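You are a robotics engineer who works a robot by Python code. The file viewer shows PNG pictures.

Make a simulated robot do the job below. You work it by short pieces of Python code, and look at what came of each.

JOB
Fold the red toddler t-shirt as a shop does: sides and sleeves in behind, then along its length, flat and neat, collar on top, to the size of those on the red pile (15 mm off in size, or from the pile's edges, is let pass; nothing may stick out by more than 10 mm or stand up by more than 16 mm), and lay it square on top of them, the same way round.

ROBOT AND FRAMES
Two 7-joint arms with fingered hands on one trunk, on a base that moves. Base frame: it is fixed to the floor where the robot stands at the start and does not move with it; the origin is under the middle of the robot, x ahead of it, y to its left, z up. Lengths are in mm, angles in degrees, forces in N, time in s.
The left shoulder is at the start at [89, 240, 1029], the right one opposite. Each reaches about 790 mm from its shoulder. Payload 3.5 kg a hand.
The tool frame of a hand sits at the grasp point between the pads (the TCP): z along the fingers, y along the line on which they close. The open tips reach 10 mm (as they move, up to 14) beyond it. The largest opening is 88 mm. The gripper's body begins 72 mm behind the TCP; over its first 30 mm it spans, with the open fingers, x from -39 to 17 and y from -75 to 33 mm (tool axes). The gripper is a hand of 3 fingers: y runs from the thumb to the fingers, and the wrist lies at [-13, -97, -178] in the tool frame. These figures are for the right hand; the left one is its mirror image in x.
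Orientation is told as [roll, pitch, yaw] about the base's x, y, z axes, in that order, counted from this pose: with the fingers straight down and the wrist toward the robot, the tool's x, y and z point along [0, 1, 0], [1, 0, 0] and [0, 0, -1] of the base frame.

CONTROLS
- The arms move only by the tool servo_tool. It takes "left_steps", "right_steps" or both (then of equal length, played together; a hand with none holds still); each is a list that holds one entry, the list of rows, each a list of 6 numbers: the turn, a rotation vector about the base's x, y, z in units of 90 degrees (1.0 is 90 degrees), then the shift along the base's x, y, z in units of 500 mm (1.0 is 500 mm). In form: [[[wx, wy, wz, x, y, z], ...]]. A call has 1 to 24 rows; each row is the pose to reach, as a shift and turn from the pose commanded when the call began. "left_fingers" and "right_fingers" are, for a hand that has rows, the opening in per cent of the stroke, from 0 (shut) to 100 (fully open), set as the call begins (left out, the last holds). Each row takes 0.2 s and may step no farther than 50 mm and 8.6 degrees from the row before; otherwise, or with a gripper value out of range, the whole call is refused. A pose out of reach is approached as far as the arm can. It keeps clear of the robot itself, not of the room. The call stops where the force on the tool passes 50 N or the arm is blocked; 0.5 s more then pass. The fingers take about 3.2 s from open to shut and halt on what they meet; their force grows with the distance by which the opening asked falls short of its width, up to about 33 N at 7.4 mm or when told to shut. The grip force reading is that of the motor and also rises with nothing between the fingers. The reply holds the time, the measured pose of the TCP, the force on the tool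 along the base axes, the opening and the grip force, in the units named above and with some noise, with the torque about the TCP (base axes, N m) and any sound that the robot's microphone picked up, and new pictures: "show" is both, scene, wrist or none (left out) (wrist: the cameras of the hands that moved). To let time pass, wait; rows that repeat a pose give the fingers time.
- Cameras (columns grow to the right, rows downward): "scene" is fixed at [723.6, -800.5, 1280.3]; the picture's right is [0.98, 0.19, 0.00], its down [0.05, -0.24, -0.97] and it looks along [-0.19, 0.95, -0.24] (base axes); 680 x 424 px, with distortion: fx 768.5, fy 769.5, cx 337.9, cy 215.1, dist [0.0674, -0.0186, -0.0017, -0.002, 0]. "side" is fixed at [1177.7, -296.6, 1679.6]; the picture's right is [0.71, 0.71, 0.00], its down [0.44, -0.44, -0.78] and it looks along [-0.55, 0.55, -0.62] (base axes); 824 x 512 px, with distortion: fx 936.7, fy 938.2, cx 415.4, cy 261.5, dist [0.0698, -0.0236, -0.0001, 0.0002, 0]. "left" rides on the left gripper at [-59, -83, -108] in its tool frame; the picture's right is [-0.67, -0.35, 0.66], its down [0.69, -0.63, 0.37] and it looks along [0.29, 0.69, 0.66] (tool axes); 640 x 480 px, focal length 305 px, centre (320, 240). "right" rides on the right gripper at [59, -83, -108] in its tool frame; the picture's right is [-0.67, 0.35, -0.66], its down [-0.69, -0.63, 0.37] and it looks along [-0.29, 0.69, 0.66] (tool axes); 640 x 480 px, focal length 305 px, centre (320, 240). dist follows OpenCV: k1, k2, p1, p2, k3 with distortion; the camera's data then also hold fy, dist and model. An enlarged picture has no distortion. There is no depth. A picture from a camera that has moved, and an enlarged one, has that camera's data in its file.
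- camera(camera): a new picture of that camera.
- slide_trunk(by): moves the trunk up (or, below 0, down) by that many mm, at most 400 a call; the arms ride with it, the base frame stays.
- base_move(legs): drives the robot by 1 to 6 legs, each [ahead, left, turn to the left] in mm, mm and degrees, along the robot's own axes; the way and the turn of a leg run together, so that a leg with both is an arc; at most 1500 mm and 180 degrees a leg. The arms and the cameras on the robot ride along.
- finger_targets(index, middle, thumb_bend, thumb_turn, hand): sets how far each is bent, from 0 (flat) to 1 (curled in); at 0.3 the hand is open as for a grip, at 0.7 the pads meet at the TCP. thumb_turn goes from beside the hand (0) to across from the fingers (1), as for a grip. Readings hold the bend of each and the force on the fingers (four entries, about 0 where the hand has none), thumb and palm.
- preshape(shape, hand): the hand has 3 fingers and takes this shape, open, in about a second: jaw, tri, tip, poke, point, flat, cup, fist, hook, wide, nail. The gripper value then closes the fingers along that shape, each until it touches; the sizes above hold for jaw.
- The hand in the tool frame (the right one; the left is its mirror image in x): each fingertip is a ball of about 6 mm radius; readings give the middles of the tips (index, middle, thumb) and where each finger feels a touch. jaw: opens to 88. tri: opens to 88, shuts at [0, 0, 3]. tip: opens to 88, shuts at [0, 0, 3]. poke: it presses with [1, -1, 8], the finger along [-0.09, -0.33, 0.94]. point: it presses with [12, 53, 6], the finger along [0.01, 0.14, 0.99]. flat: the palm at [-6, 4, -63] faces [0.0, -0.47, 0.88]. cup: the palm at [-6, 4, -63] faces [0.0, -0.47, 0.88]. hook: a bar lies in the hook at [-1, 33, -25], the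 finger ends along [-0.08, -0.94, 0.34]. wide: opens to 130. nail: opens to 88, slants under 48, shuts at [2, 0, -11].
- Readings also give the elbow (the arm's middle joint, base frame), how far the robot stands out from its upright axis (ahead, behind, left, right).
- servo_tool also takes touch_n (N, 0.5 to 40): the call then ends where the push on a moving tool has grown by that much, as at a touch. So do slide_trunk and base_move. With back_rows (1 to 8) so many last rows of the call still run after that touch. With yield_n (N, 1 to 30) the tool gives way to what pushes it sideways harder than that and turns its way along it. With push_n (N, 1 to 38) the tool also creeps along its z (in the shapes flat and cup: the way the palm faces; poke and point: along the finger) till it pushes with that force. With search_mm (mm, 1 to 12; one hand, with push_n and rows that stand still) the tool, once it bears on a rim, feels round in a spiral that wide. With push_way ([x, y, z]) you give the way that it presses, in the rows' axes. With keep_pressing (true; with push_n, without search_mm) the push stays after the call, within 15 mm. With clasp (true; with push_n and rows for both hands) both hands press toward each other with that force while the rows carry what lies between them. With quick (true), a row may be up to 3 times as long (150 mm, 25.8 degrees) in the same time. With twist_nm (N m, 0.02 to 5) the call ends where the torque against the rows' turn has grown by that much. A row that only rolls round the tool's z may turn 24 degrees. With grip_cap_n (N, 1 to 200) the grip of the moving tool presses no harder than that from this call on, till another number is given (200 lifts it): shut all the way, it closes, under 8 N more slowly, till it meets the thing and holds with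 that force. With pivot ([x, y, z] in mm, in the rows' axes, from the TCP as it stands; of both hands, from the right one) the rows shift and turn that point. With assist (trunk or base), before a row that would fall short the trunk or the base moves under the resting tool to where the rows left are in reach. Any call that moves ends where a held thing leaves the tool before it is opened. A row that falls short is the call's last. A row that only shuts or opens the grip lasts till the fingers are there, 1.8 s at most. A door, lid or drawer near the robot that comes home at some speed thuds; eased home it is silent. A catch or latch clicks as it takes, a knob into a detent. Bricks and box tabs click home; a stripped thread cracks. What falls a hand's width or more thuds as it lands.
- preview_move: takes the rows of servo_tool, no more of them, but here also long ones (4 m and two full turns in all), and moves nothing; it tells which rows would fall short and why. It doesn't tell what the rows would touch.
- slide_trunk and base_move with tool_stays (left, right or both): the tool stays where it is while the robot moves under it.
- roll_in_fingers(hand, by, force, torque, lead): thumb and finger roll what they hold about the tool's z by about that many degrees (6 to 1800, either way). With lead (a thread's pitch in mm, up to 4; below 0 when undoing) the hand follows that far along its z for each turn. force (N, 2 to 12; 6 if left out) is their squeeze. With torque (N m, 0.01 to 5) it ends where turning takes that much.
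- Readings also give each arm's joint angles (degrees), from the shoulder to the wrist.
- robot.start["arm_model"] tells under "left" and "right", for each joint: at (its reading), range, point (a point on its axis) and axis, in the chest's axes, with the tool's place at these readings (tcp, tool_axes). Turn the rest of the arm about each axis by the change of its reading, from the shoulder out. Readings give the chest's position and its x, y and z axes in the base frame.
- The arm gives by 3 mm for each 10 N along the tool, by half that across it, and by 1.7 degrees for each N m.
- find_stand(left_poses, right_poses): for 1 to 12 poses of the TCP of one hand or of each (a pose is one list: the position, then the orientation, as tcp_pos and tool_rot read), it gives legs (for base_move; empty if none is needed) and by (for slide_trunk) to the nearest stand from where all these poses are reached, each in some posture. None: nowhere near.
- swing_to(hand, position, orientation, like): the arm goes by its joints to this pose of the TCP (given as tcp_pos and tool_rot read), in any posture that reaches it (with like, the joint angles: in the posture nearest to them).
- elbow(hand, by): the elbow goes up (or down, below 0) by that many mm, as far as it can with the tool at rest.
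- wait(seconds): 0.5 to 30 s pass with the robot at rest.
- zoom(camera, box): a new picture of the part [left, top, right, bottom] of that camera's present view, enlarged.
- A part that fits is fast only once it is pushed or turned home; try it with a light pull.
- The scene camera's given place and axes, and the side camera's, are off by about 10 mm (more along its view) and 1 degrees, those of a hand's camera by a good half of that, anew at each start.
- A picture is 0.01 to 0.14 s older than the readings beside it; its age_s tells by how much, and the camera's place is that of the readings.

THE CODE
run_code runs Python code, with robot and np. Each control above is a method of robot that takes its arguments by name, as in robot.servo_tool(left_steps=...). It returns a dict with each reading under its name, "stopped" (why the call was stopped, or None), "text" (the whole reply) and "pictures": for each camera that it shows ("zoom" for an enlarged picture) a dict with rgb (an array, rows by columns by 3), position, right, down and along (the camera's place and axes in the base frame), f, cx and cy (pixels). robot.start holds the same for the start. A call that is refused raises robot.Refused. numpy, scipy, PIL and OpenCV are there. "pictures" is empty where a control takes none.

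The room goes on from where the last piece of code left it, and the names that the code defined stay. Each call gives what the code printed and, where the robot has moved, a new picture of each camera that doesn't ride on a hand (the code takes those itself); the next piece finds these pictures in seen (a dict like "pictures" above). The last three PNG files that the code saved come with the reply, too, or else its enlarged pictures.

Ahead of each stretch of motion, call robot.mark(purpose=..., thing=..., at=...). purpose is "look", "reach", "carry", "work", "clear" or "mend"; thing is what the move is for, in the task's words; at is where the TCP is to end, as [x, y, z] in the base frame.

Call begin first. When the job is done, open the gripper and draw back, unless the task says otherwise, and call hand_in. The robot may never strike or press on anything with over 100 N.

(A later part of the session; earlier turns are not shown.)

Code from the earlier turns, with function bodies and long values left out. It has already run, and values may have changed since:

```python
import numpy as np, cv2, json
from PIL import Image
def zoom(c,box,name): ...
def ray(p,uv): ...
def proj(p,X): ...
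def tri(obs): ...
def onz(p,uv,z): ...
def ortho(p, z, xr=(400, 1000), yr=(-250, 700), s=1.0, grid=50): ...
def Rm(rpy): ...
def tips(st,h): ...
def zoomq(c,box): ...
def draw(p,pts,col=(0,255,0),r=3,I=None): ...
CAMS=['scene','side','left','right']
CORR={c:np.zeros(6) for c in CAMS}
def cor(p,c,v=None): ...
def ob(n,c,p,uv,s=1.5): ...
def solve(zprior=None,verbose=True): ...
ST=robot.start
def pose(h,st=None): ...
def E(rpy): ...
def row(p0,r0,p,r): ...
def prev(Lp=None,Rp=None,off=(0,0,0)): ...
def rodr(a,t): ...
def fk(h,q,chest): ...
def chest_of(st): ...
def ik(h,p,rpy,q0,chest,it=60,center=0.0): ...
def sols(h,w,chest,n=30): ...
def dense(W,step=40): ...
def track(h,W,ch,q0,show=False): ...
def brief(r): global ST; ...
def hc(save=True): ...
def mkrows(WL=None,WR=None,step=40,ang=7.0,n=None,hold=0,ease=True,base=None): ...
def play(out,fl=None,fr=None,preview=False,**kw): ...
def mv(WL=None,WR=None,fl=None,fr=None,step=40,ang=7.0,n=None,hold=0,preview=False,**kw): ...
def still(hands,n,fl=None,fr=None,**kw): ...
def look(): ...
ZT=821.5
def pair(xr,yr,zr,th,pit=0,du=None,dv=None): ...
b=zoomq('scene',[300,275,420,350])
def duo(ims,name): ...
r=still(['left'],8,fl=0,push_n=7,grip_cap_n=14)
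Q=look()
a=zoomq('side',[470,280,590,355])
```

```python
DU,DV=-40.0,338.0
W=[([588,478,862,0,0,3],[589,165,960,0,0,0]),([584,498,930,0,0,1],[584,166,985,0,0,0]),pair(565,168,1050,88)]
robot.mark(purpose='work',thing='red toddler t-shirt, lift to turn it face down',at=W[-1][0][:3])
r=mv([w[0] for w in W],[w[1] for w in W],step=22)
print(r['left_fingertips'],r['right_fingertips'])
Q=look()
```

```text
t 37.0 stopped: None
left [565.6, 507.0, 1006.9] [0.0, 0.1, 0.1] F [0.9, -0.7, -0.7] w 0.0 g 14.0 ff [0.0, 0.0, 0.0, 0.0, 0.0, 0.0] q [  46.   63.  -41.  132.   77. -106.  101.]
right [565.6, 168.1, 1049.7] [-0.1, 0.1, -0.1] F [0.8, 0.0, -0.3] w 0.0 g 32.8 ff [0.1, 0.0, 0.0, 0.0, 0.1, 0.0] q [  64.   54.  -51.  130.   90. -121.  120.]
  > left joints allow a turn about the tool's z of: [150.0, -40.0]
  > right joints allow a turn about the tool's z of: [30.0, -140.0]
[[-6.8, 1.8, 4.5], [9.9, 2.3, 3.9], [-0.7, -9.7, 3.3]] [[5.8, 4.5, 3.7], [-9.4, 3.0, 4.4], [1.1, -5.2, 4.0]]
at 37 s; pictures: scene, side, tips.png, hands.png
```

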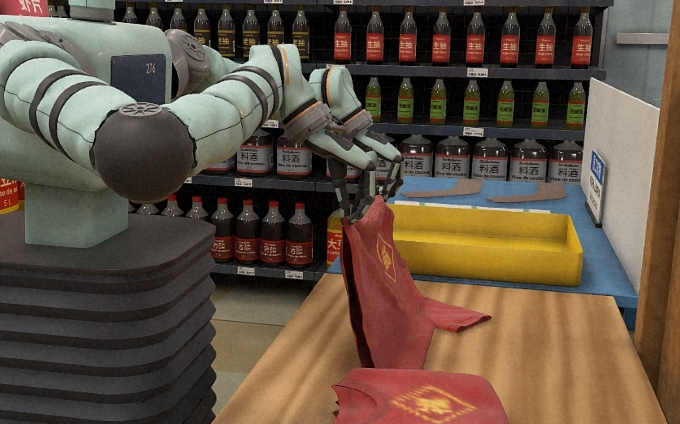

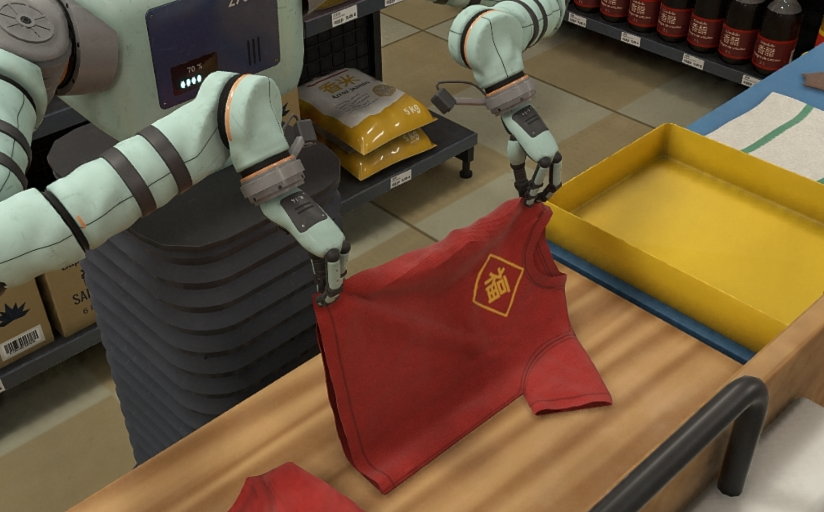

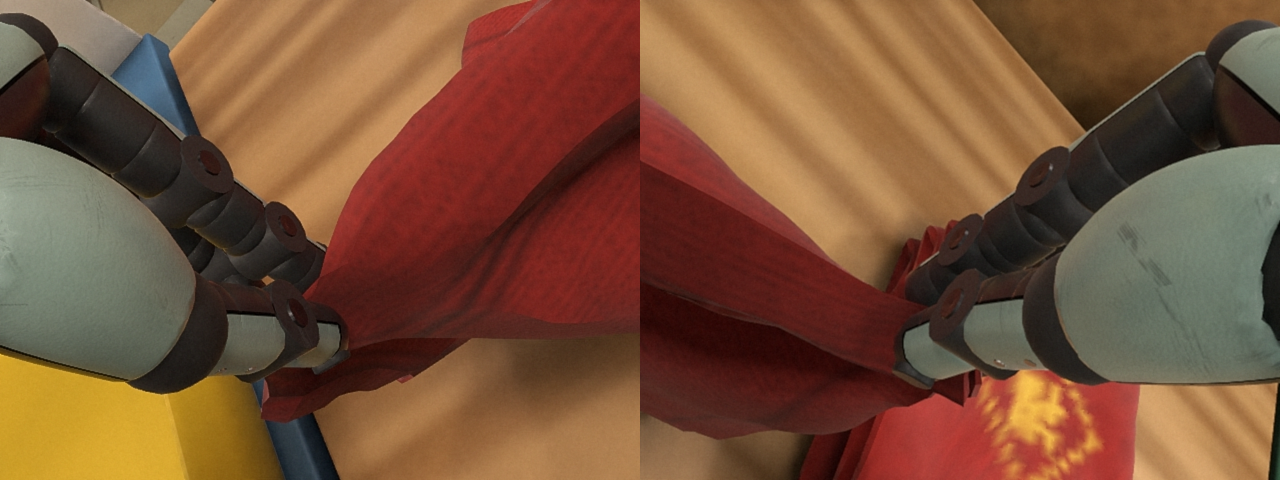

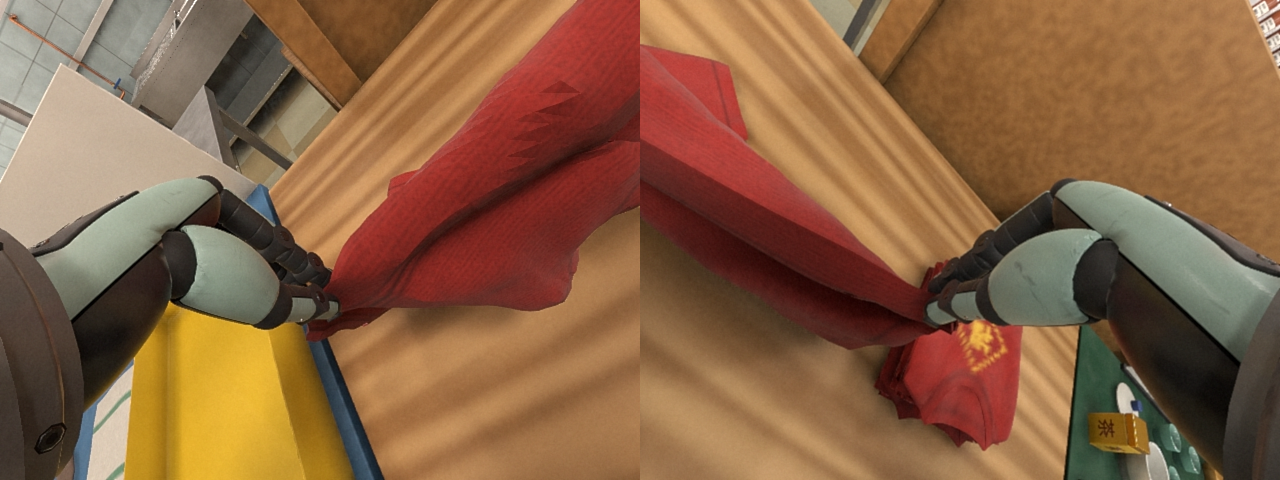

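```python
DU,DV=-40.0,340.0
W=[pair(535,172,1120,90),pair(480,178,1200,90)]
W2=[pair(520,178,1165,100),pair(640,178,1050,112,-5),pair(760,178,935,120,-10),pair(810,178,880,130,-12)]
mv([w[0] for w in W+W2],[w[1] for w in W+W2],step=45,preview=True)
ch=chest_of(ST)
print(track('left',[w[0] for w in W+W2],ch,ST['left_joint angles'])[:2],track('right',[w[1] for w in W+W2],ch,ST['right_joint angles'])[:2])
```

```text
left hand would fall short: row 5 (row 5: joint 4 at its end (1 is at the shoulder); short by 7.0 mm and 0.0 degrees; another posture of the arm reaches the last pose; with assist the robot looks for a place from which the rows are in reach)
left fingertips at the last pose, as now bent (base frame): [[787.0, 511.0, 846.0], [788.0, 528.0, 847.0], [775.0, 517.0, 844.0]]
right fingertips at the last pose, as now bent (base frame): [[815.0, 185.0, 877.0], [814.0, 170.0, 877.0], [806.0, 180.0, 875.0]]
(5, 0) (0, 7)
at 38 s; pictures: scene, side
```

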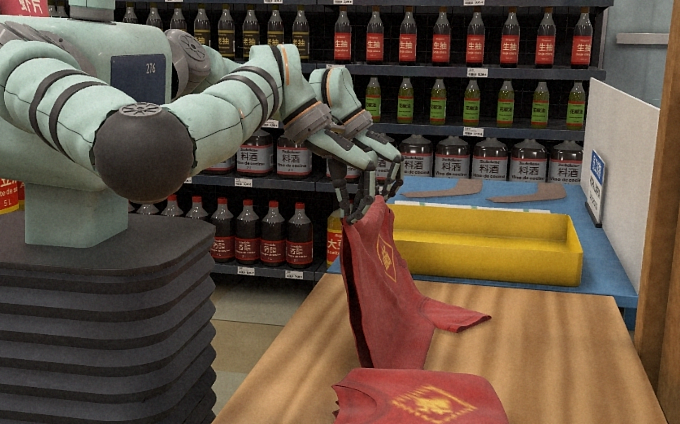

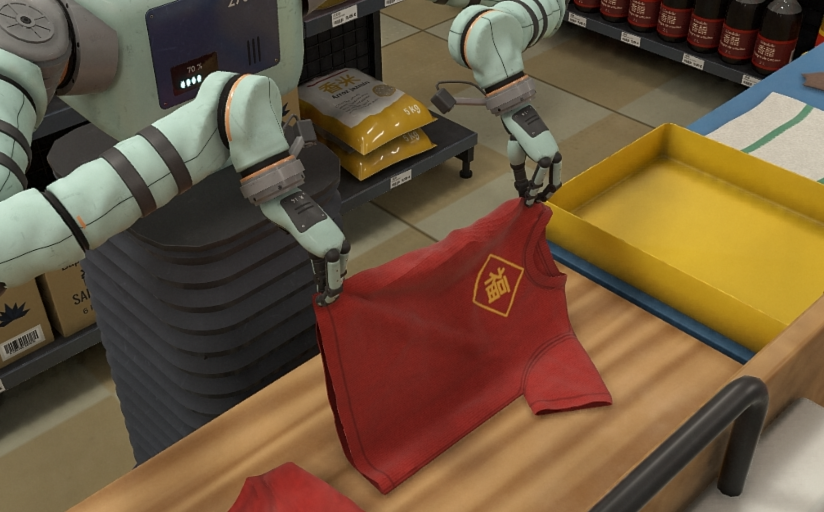

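```python
W=[pair(535,172,1120,90,7),pair(482,178,1198,90,14)]
W2=[pair(520,178,1165,100,12),pair(640,178,1050,112,5),pair(760,178,935,120,0),pair(810,178,880,130,0)]
mv([w[0] for w in W+W2],[w[1] for w in W+W2],step=45,preview=True)
a=track('left',[w[0] for w in W+W2],ch,ST['left_joint angles']);b=track('right',[w[1] for w in W+W2],ch,ST['right_joint angles']);print(a[:2],b[:2])
if a[0]<2 and b[0]<2:
    robot.mark(purpose='work',thing='red toddler t-shirt, lift to turn it face down',at=W[-1][0][:3])
    r=mv([w[0] for w in W],[w[1] for w in W],step=24)
    Q=look()
```

```text
every row is in reach
left fingertips at the last pose, as now bent (base frame): [[786.0, 511.0, 846.0], [787.0, 528.0, 846.0], [774.0, 517.0, 846.0]]
right fingertips at the last pose, as now bent (base frame): [[815.0, 185.0, 876.0], [813.0, 170.0, 876.0], [805.0, 180.0, 876.0]]
(0, 10) (0, 15)
t 40.6 stopped: None
left [481.8, 517.7, 1158.2] [0.3, 13.9, -0.2] F [0.6, -0.6, 0.1] w 0.0 g 14.0 ff [0.0, 0.1, 0.0, 0.0, 0.0, 0.0] q [  76.   81.  -39.  135.  132. -119.  112.]
right [482.0, 179.0, 1198.4] [-0.3, 14.0, -0.2] F [1.4, -0.1, 1.0] w 0.0 g 33.2 ff [0.0, 0.1, 0.0, 0.1, 0.1, 0.1] q [  98.   63.  -53.  128.  140. -127.  132.]
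  > left joints allow a turn about the tool's z of: [90.0, -90.0]
  > right joints allow a turn about the tool's z of: [60.0, -100.0]
at 41 s; pictures: scene, side, tips.png, hands.png
```

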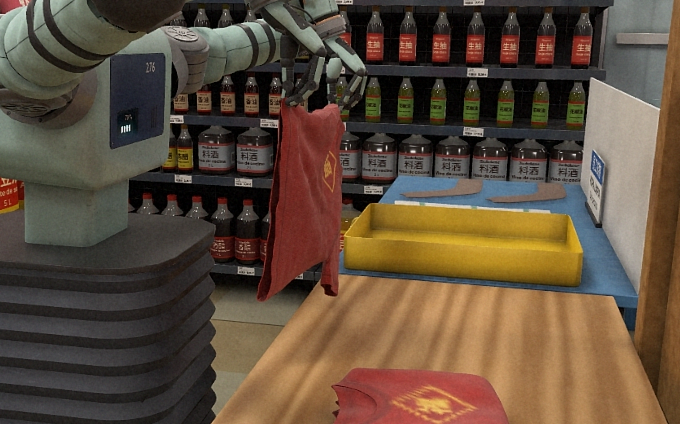

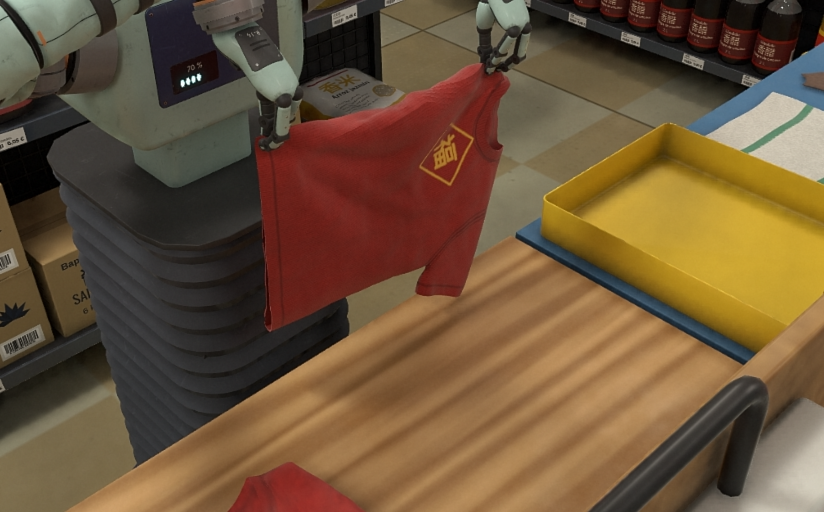

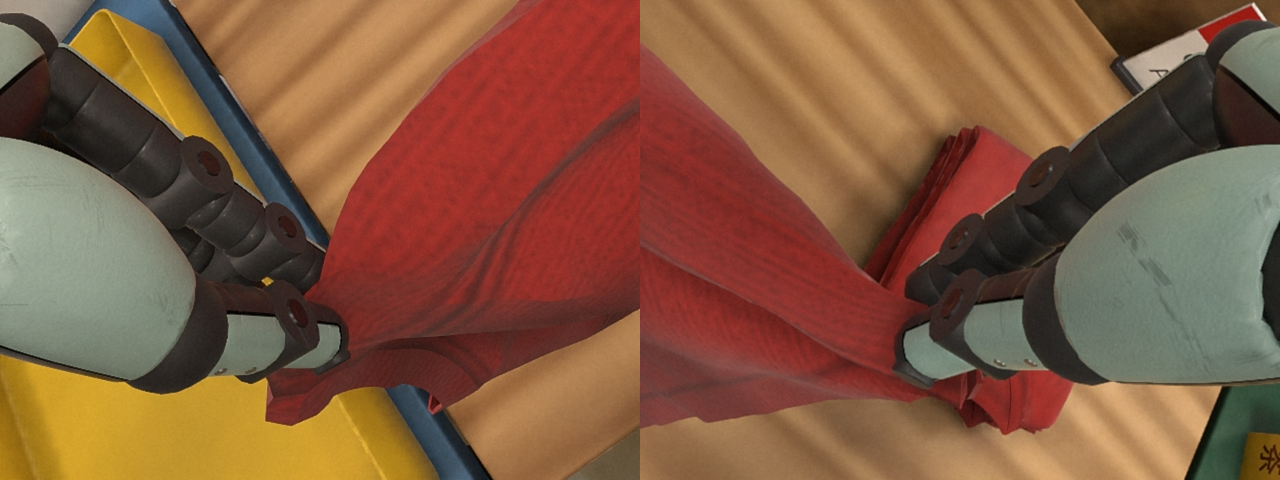

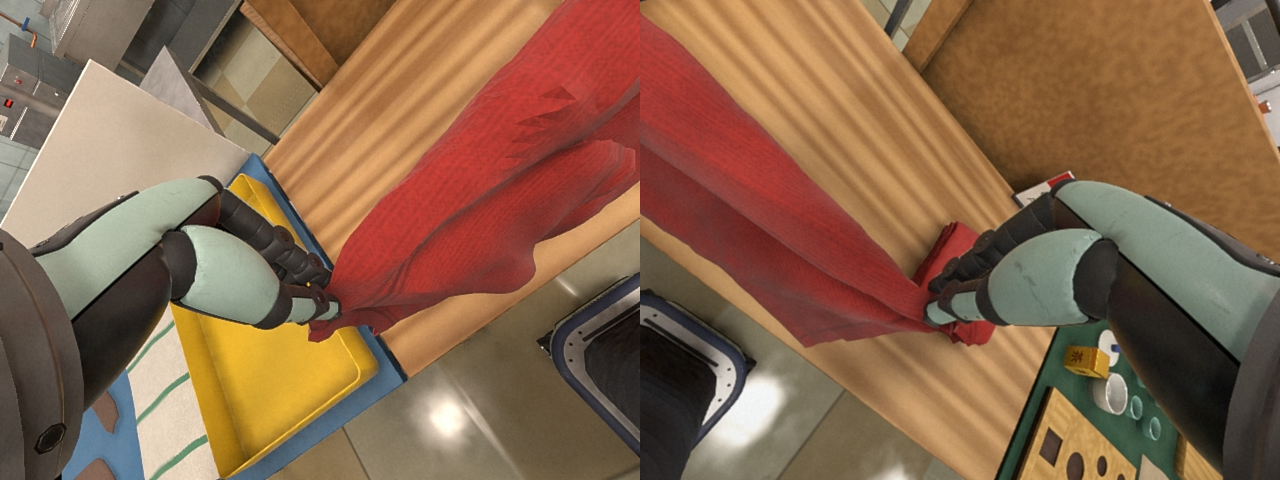

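```python
a=zoomq('side',[220,50,620,350]);b=zoomq('scene',[200,80,420,320])
duo([a['rgb'],b['rgb']],'a.png')
cS=cor(seen['scene'],'scene');cD=cor(seen['side'],'side')
print('hem',tri([(cD,(270,331)),(cS,(261,300))]))
print('sleeve top corner',tri([(cD,(459,296)),(cS,(335,295))]))
print('sleeve low corner',tri([(cD,(417,293)),(cS,(322,283))]))
print('logo top',tri([(cD,(473,139)),(cS,(337,160))]))
print(proj(cS,np.array([ST['left_tcp_pos'],ST['right_tcp_pos']])),proj(cD,np.array([ST['left_tcp_pos'],ST['right_tcp_pos']])))
```

```text
hem (array([445.9, 169. , 921.9]), [1.7, 1.7])
sleeve top corner (array([495.8, 451.2, 837.7]), [1.3, 1.3])
sleeve low corner (array([488.1, 376.7, 882.9]), [1.5, 1.5])
logo top (array([ 489. ,  480.1, 1072. ]), [1.2, 1.2])
[[337.16955603 106.46953583]
 [288.88937168  97.94847242]] [[491.72585537  65.53079856]
 [269.88042756 137.21348984]]
at 41 s; pictures: a.png
```

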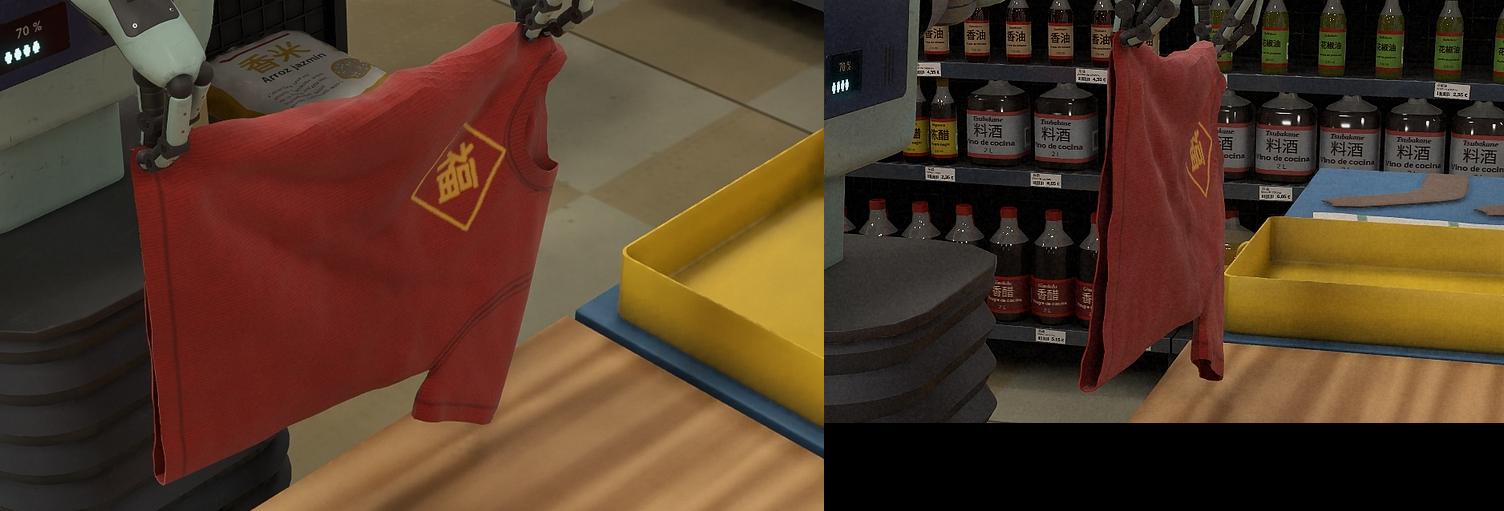

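```python
DU,DV=-43.0,340.0
W=[pair(497,178,1178,92,13),pair(528,178,1158,97,12),pair(595,178,1112,104,8),pair(695,178,1020,110,4),pair(772,178,945,114,0)]
robot.mark(purpose='work',thing='red toddler t-shirt, lay it face down',at=W[-1][0][:3])
r=mv([w[0] for w in W],[w[1] for w in W],step=20)
Q=look()
```

```text
t 46.7 stopped: None
left [754.5, 517.5, 905.9] [0.0, 0.2, 0.0] F [0.3, -1.3, 0.9] w 0.0 g 14.2 ff [0.0, 0.0, 0.0, 0.0, 0.0, 0.0] q [ 53.  40. -43.  76.  58. -75.  62.]
right [772.0, 177.1, 944.5] [0.1, 0.2, 0.4] F [0.9, 0.7, 1.7] w 0.0 g 33.0 ff [0.0, 0.0, 0.0, 0.0, 0.0, 0.0] q [ 64.  30. -48.  71.  59. -82.  70.]
  > left joints allow a turn about the tool's z of: [70.0, -90.0]
  > right joints allow a turn about the tool's z of: [70.0, -70.0]
at 47 s; pictures: scene, side, tips.png, hands.png
```

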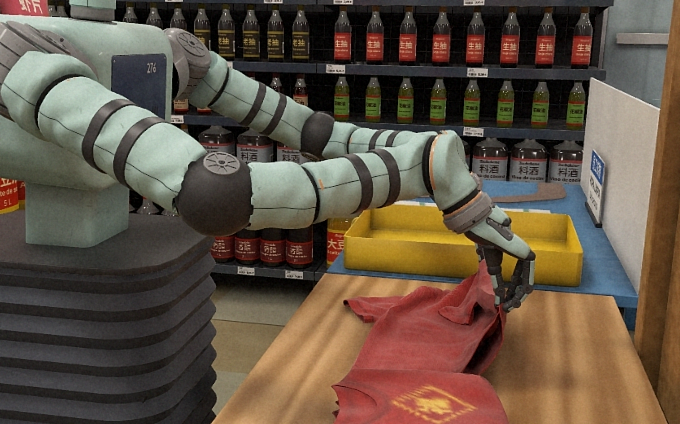

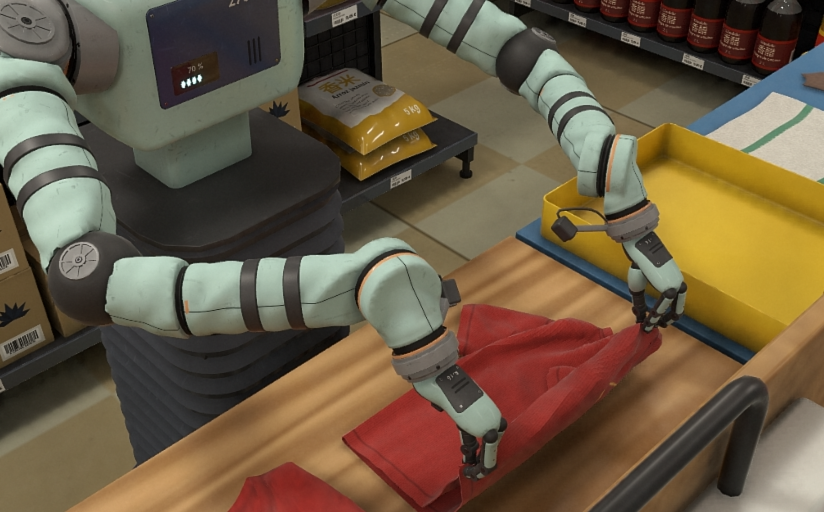

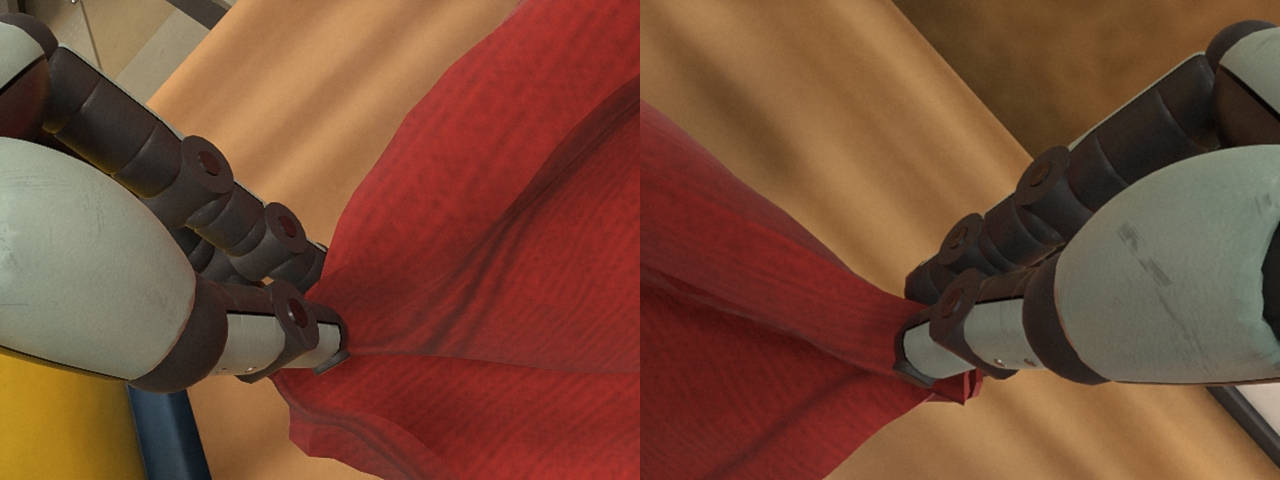

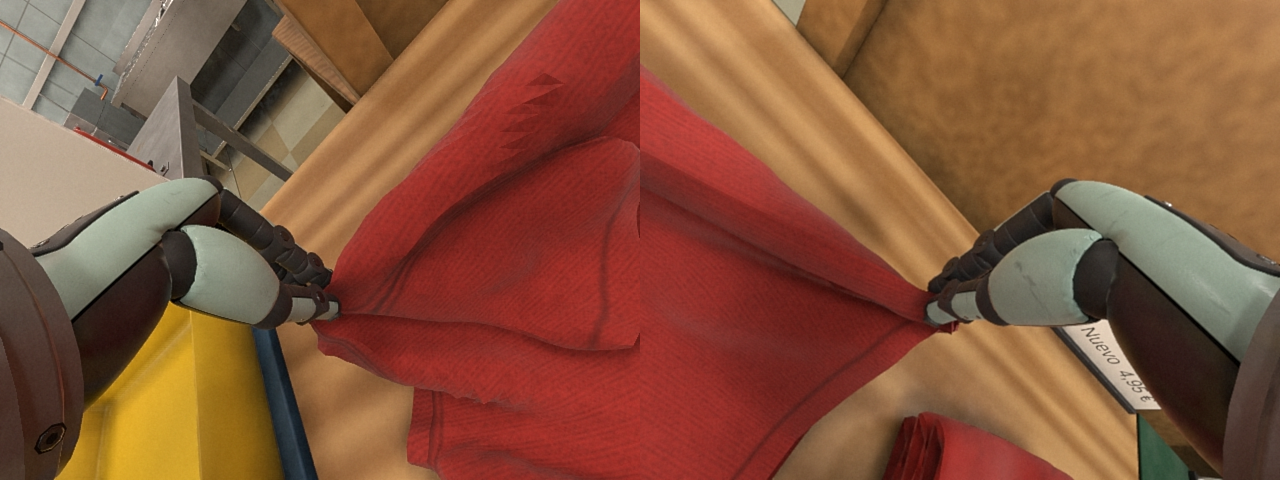

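```python
a=zoomq('side',[440,280,700,442]);b=zoomq('scene',[330,260,550,397])
duo([a['rgb'],b['rgb']],'a.png')
c=zoomq('left',[290,190,640,480]);Image.fromarray(c['rgb']).save('b.png')
cD=cor(seen['side'],'side')
ortho(cD,ZT+3,xr=(430,900),yr=(100,640),s=1.6).save('c.png')
```

```text
at 47 s; pictures: a.png, b.png, c.png
```

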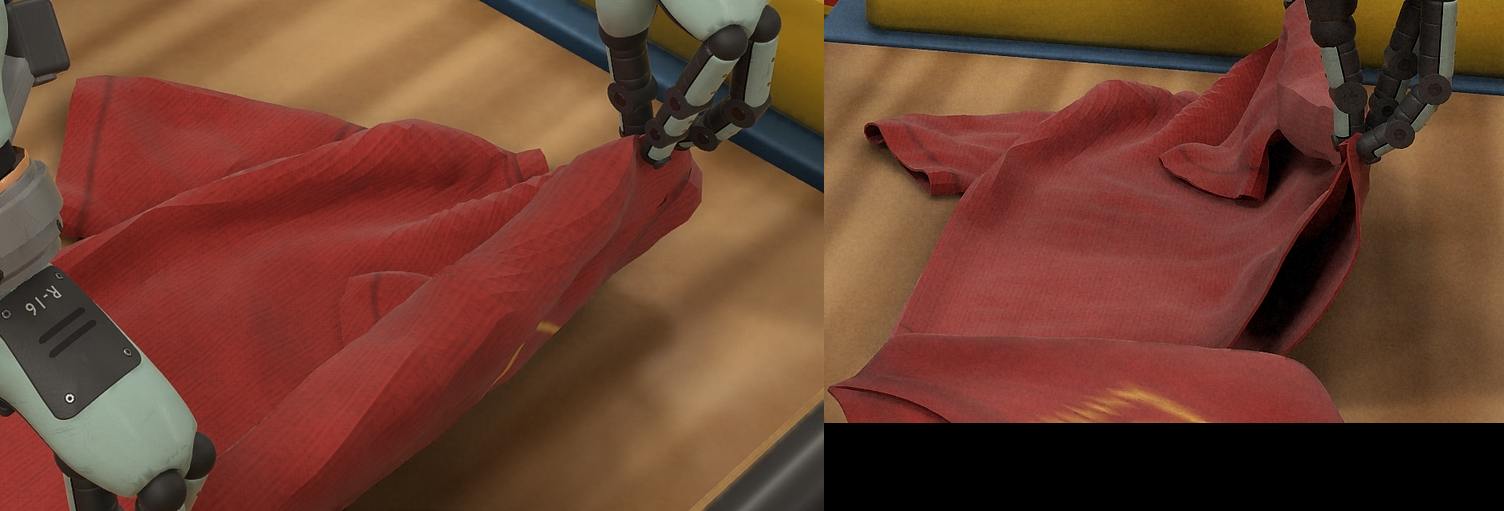

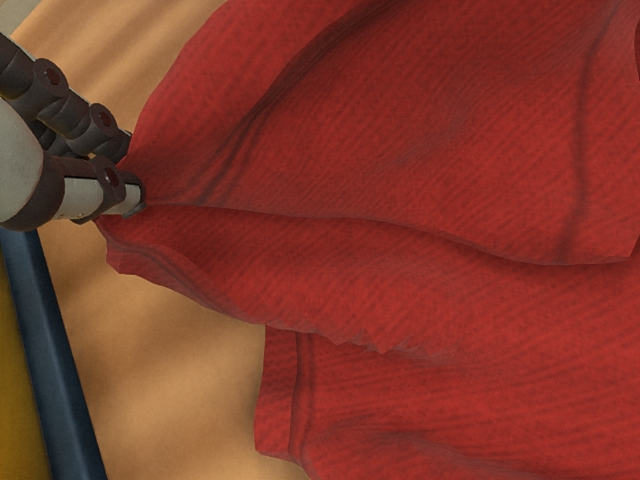

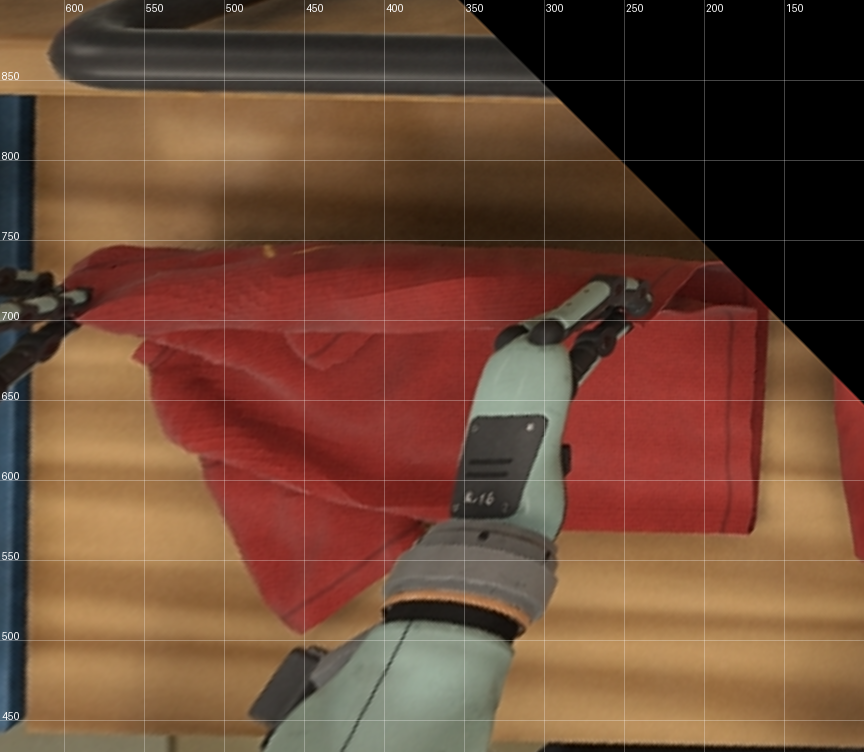

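```python
WL=[[800,518,874,0,0,0],[830,519,850,0,0,0]];WR=[[820,178,912,0,-3,0],[850,178,888,0,-8,0]]
mv(WL,WR,step=20,preview=True)
a=track('left',WL,chest_of(ST),ST['left_joint angles']);b=track('right',WR,chest_of(ST),ST['right_joint angles']);print(a[:2],b[:2],a[2][-1].round(),b[2][-1].round())
if a[0]<2 and b[0]<2:
    robot.mark(purpose='work',thing='red toddler t-shirt, lay it face down',at=WL[-1][:3])
    r=mv(WL,WR,step=16)
    Q=look()
    a=zoomq('side',[330,280,700,511]);b=zoomq('scene',[330,260,600,424])
    duo([a['rgb'],b['rgb']],'a.png')
```

```text
every row is in reach
left fingertips at the last pose, as now bent (base frame): [[832.0, 513.0, 847.0], [833.0, 530.0, 846.0], [820.0, 520.0, 846.0]]
right fingertips at the last pose, as now bent (base frame): [[855.0, 185.0, 885.0], [853.0, 170.0, 885.0], [845.0, 180.0, 883.0]]
(0, 19) (0, 25) [ 68.  19. -45.  21.  61. -46.  27.] [ 71.  14. -52.  27.  47. -46.  50.]
t 49.7 stopped: None
left [832.1, 519.2, 848.7] [0.0, -0.2, 0.0] F [-0.6, -0.7, 1.2] w 0.0 g 14.2 ff [0.1, 0.0, 0.0, 0.1, 0.0, 0.0] q [ 67.  21. -45.  25.  59. -47.  30.]
right [849.9, 178.7, 887.5] [0.2, -8.2, -0.1] F [1.0, -1.2, 0.9] w 0.0 g 32.8 ff [0.1, 0.1, 0.0, 0.1, 0.0, 0.0] q [ 70.  16. -52.  32.  46. -48.  53.]
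  > left joints allow a turn about the tool's z of: [0.0, -20.0]
  > right joints allow a turn about the tool's z of: [20.0, -10.0]
at 50 s; pictures: scene, side, tips.png, hands.png, a.png
```

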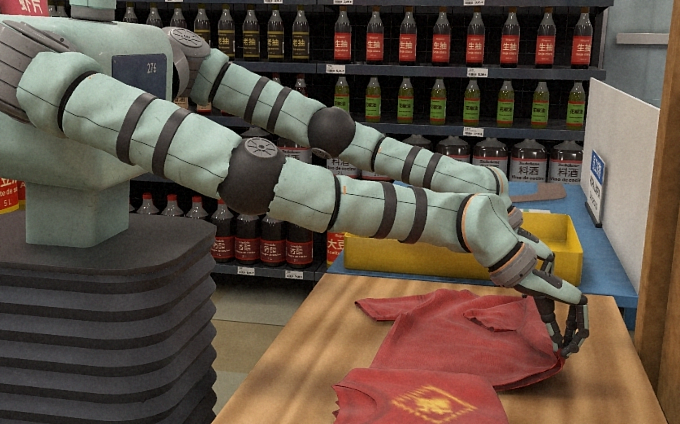

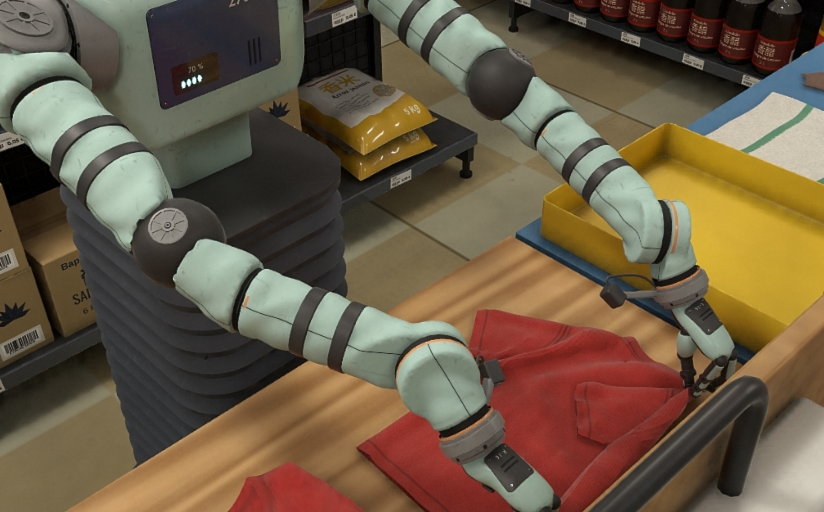

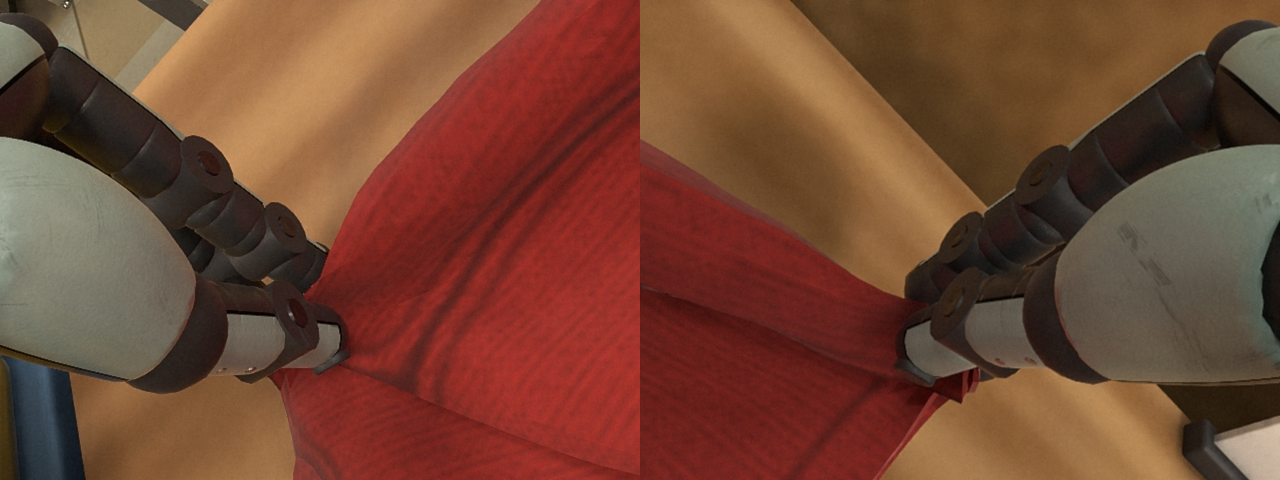

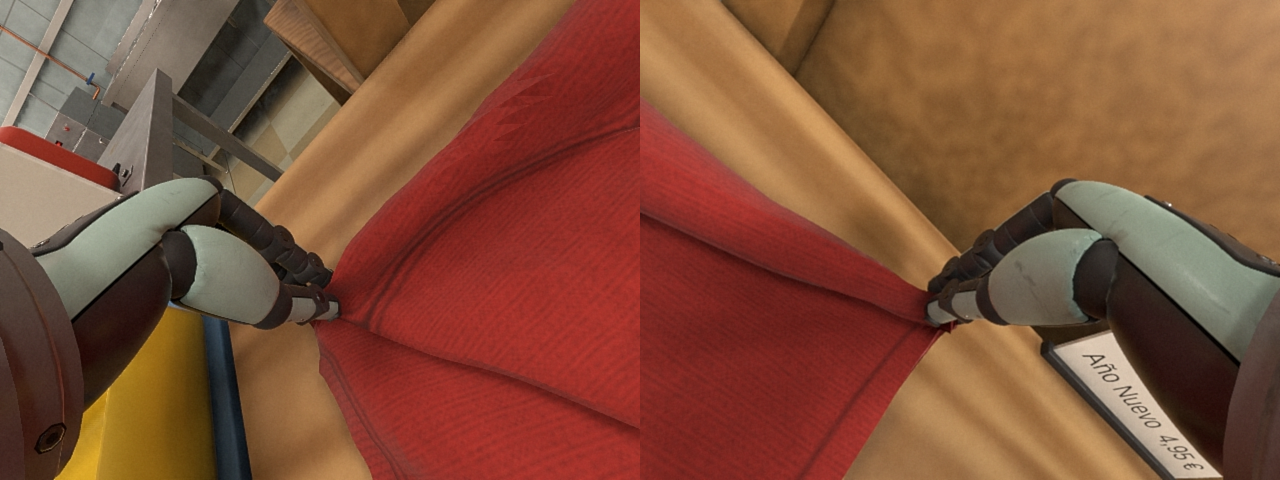

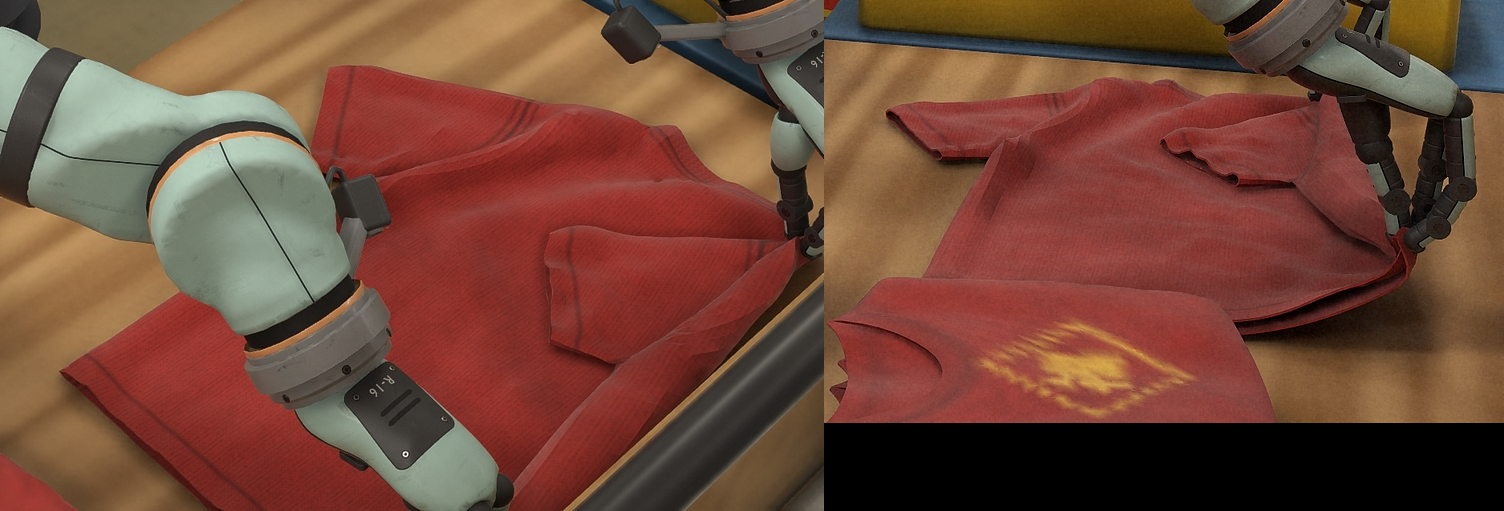

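```python
ZT0,XP=solve(zprior=821.5,verbose=False);print(ZT0,{c:CORR[c].round(2) for c in CAMS})
ca=cor(a,'side');cb=cor(b,'scene')
def T2(u1,u2): return tri([(ca,u1),(cb,(u2[0]-824,u2[1]))])
print('near sleeve top',T2((331,67),(887,110)))
print('neck near',T2((672,126),(1172,80)))
print('folded sleeve top',T2((552,230),(1163,135)))
print('folded sleeve low',T2((552,343),(1235,183)))
print('hem near',onz(ca,(61,373),ZT+2))
duo([ortho(ca,ZT+4,xr=(480,900),yr=(130,620),s=1.6,grid=20),ortho(cb,ZT+4,xr=(480,900),yr=(130,620),s=1.6,grid=20)],'c.png')
```

```text
821.6508626584805 {'scene': array([ 0.68,  0.6 , -0.67,  6.99, -0.04,  0.65]), 'side': array([ 0.67, -0.65,  0.23,  1.73, -2.11,  1.69]), 'left': array([ -0.66,   0.42,  -0.52,   1.64,  -0.9 , -10.55]), 'right': array([ 0.77,  0.18, -0.36,  2.22,  0.19,  1.47])}
near sleeve top (array([529.9, 455.1, 828.1]), [0.1, 0.1])
neck near (array([718.9, 550.1, 834.9]), [2.9, 2.9])
folded sleeve top (array([717.8, 434.1, 833.1]), [0.3, 0.3])
folded sleeve low (array([765.3, 372.7, 826.6]), [0.8, 0.8])
hem near [592.21246408 173.25356602 823.5       ]
at 50 s; pictures: c.png
```

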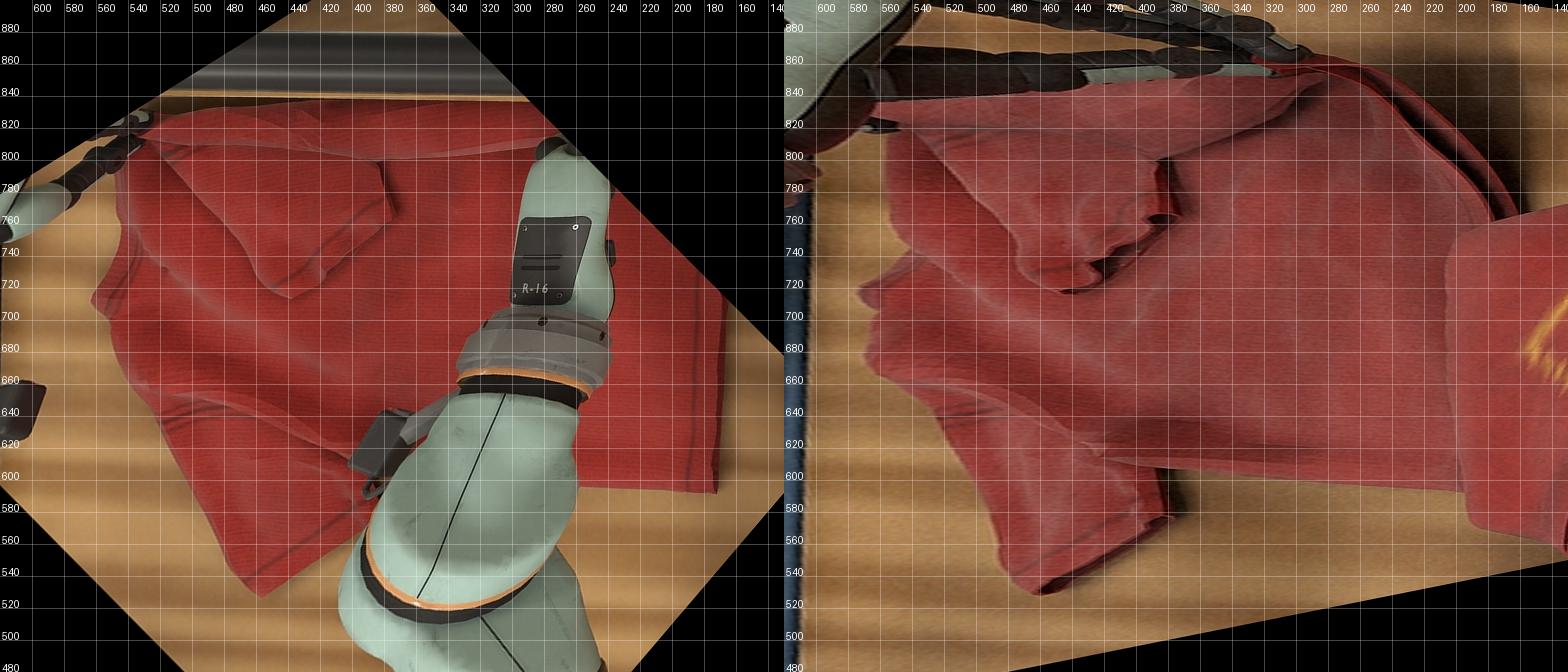

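```python
WL=[[836,521,844,0,-2,0],[839,522,840,0,-3,0],[840,523,837,0,-4,0]];WR=[[830,178,874,0,-5,0],[808,179,858,0,-2,0],[795,179,841,0,0,0]]
robot.mark(purpose='work',thing='red toddler t-shirt, fold the far side in',at=WR[-1][:3])
r=mv(WL,WR,step=14)
def views():
    a=zoomq('side',[330,280,700,511]);b=zoomq('scene',[330,260,600,424])
    duo([a['rgb'],b['rgb']],'a.png');return cor(a,'side'),cor(b,'scene')
Q=look();ca,cb=views()
```

```text
t 52.7 stopped: None
left [839.8, 523.4, 837.2] [-0.1, -3.9, 0.1] F [0.3, -0.8, 2.3] w 0.0 g 14.2 ff [0.0, 0.0, 0.1, 0.1, 0.1, 0.0] q [ 68.  18. -45.  17.  58. -38.  24.]
right [794.6, 178.8, 841.9] [-0.3, 0.0, -0.2] F [2.3, -1.3, 2.9] w 0.0 g 33.5 ff [0.0, 0.0, 0.0, 0.0, 0.0, 0.0] q [ 62.  19. -51.  46.  48. -60.  60.]
  > left joints allow a turn about the tool's z of: [0.0, -10.0]
  > right joints allow a turn about the tool's z of: [30.0, -30.0]
at 53 s; pictures: scene, side, tips.png, hands.png, a.png
```

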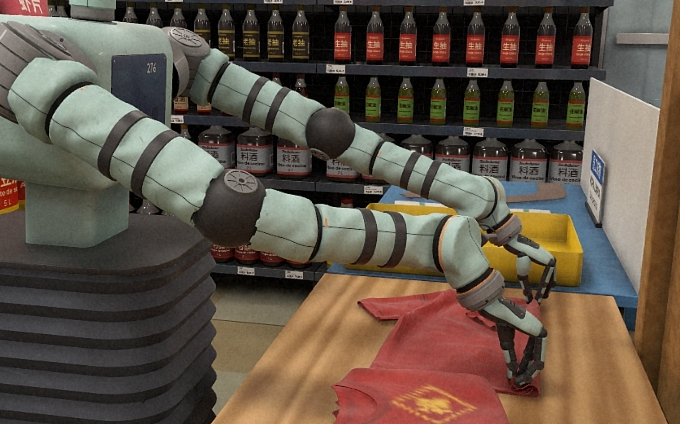

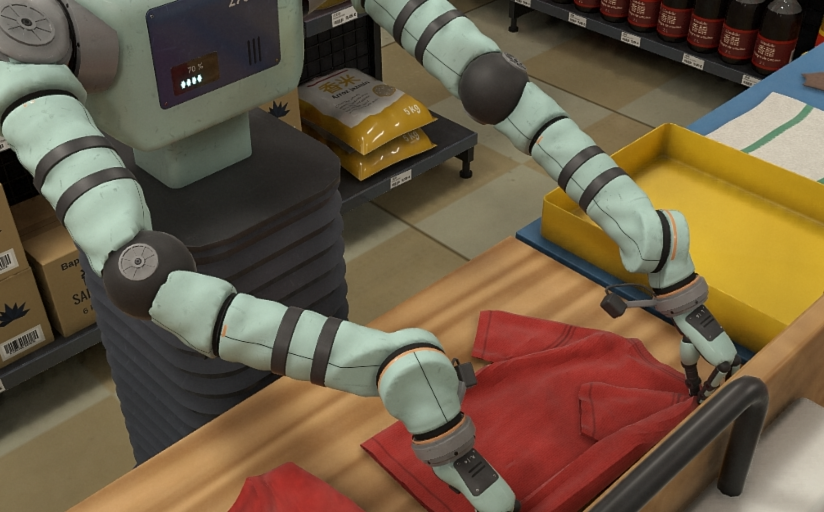

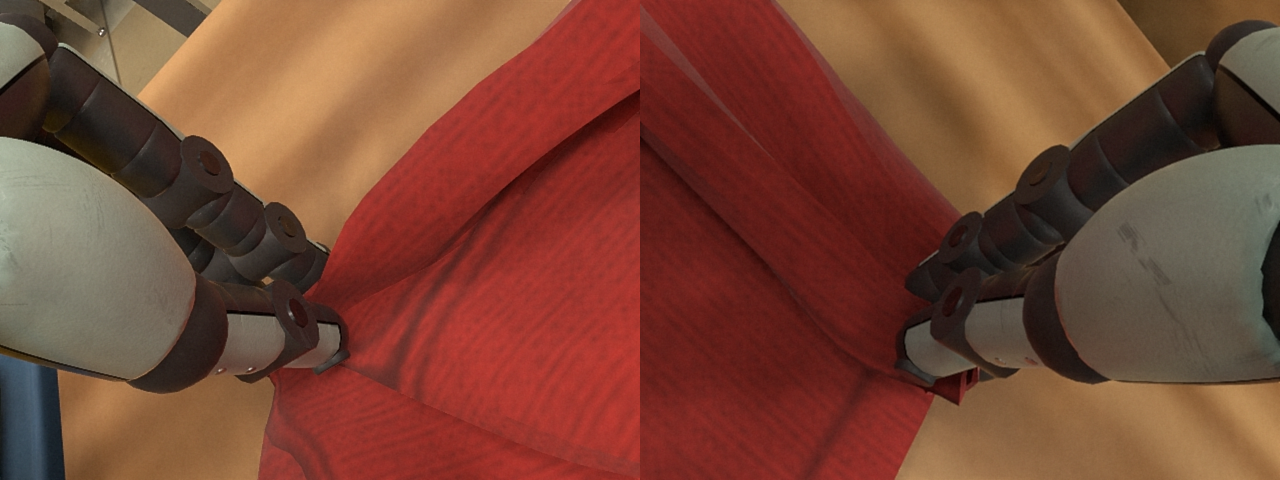

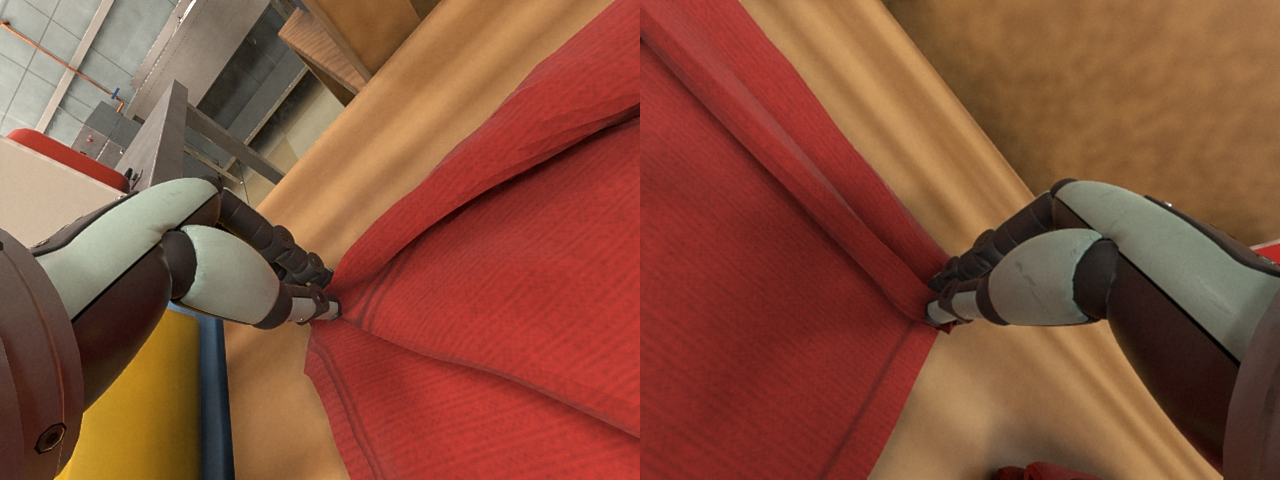

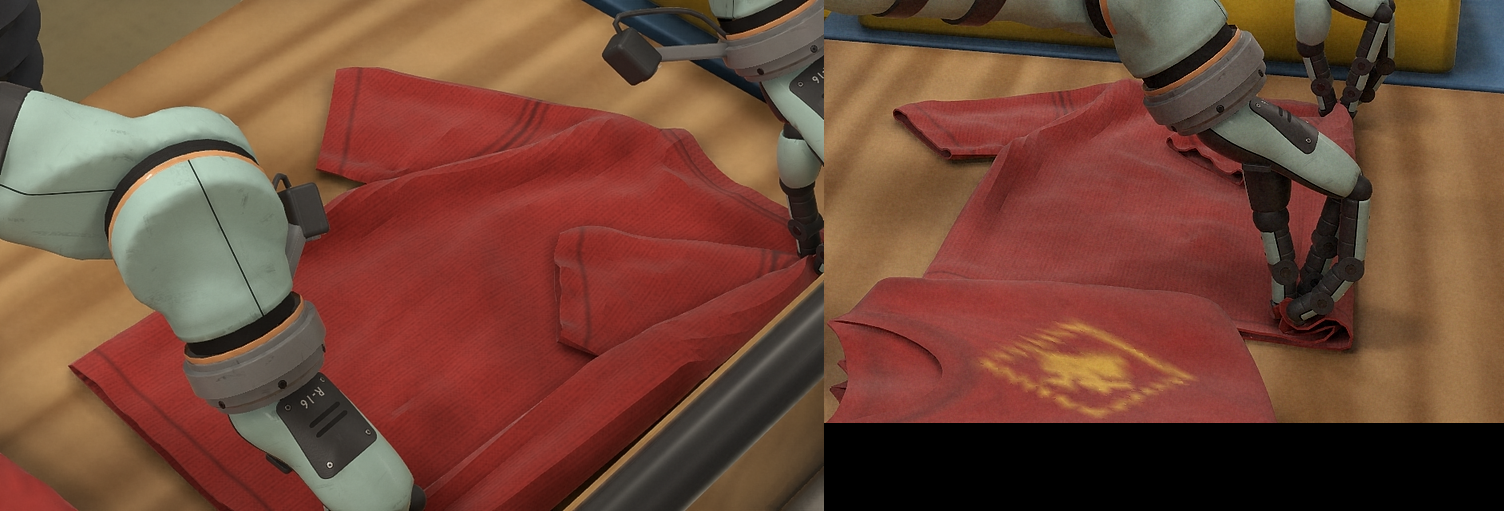

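```python
b=zoomq('scene',[470,355,570,417]);Image.fromarray(b['rgb']).save('b.png')
a=zoomq('side',[560,360,740,472]);Image.fromarray(a['rgb']).save('a.png')
cb2=cor(b,'scene')
def ony(p,uv,y):
    o,d=ray(p,uv);return o+d*(y-o[1])/d[1]
print(ony(cb,(1353-824,340),163),onz(cb,(1350-824,350),ZT))
duo([ortho(ca,ZT+6,xr=(480,900),yr=(130,620),s=1.6,grid=20),ortho(cb,ZT+6,xr=(480,900),yr=(130,620),s=1.6,grid=20)],'c.png')
```

```text
[823.23343128 163.         827.39790984] [822.16306816 163.31520893 821.5       ]
at 53 s; pictures: b.png, a.png, c.png
```

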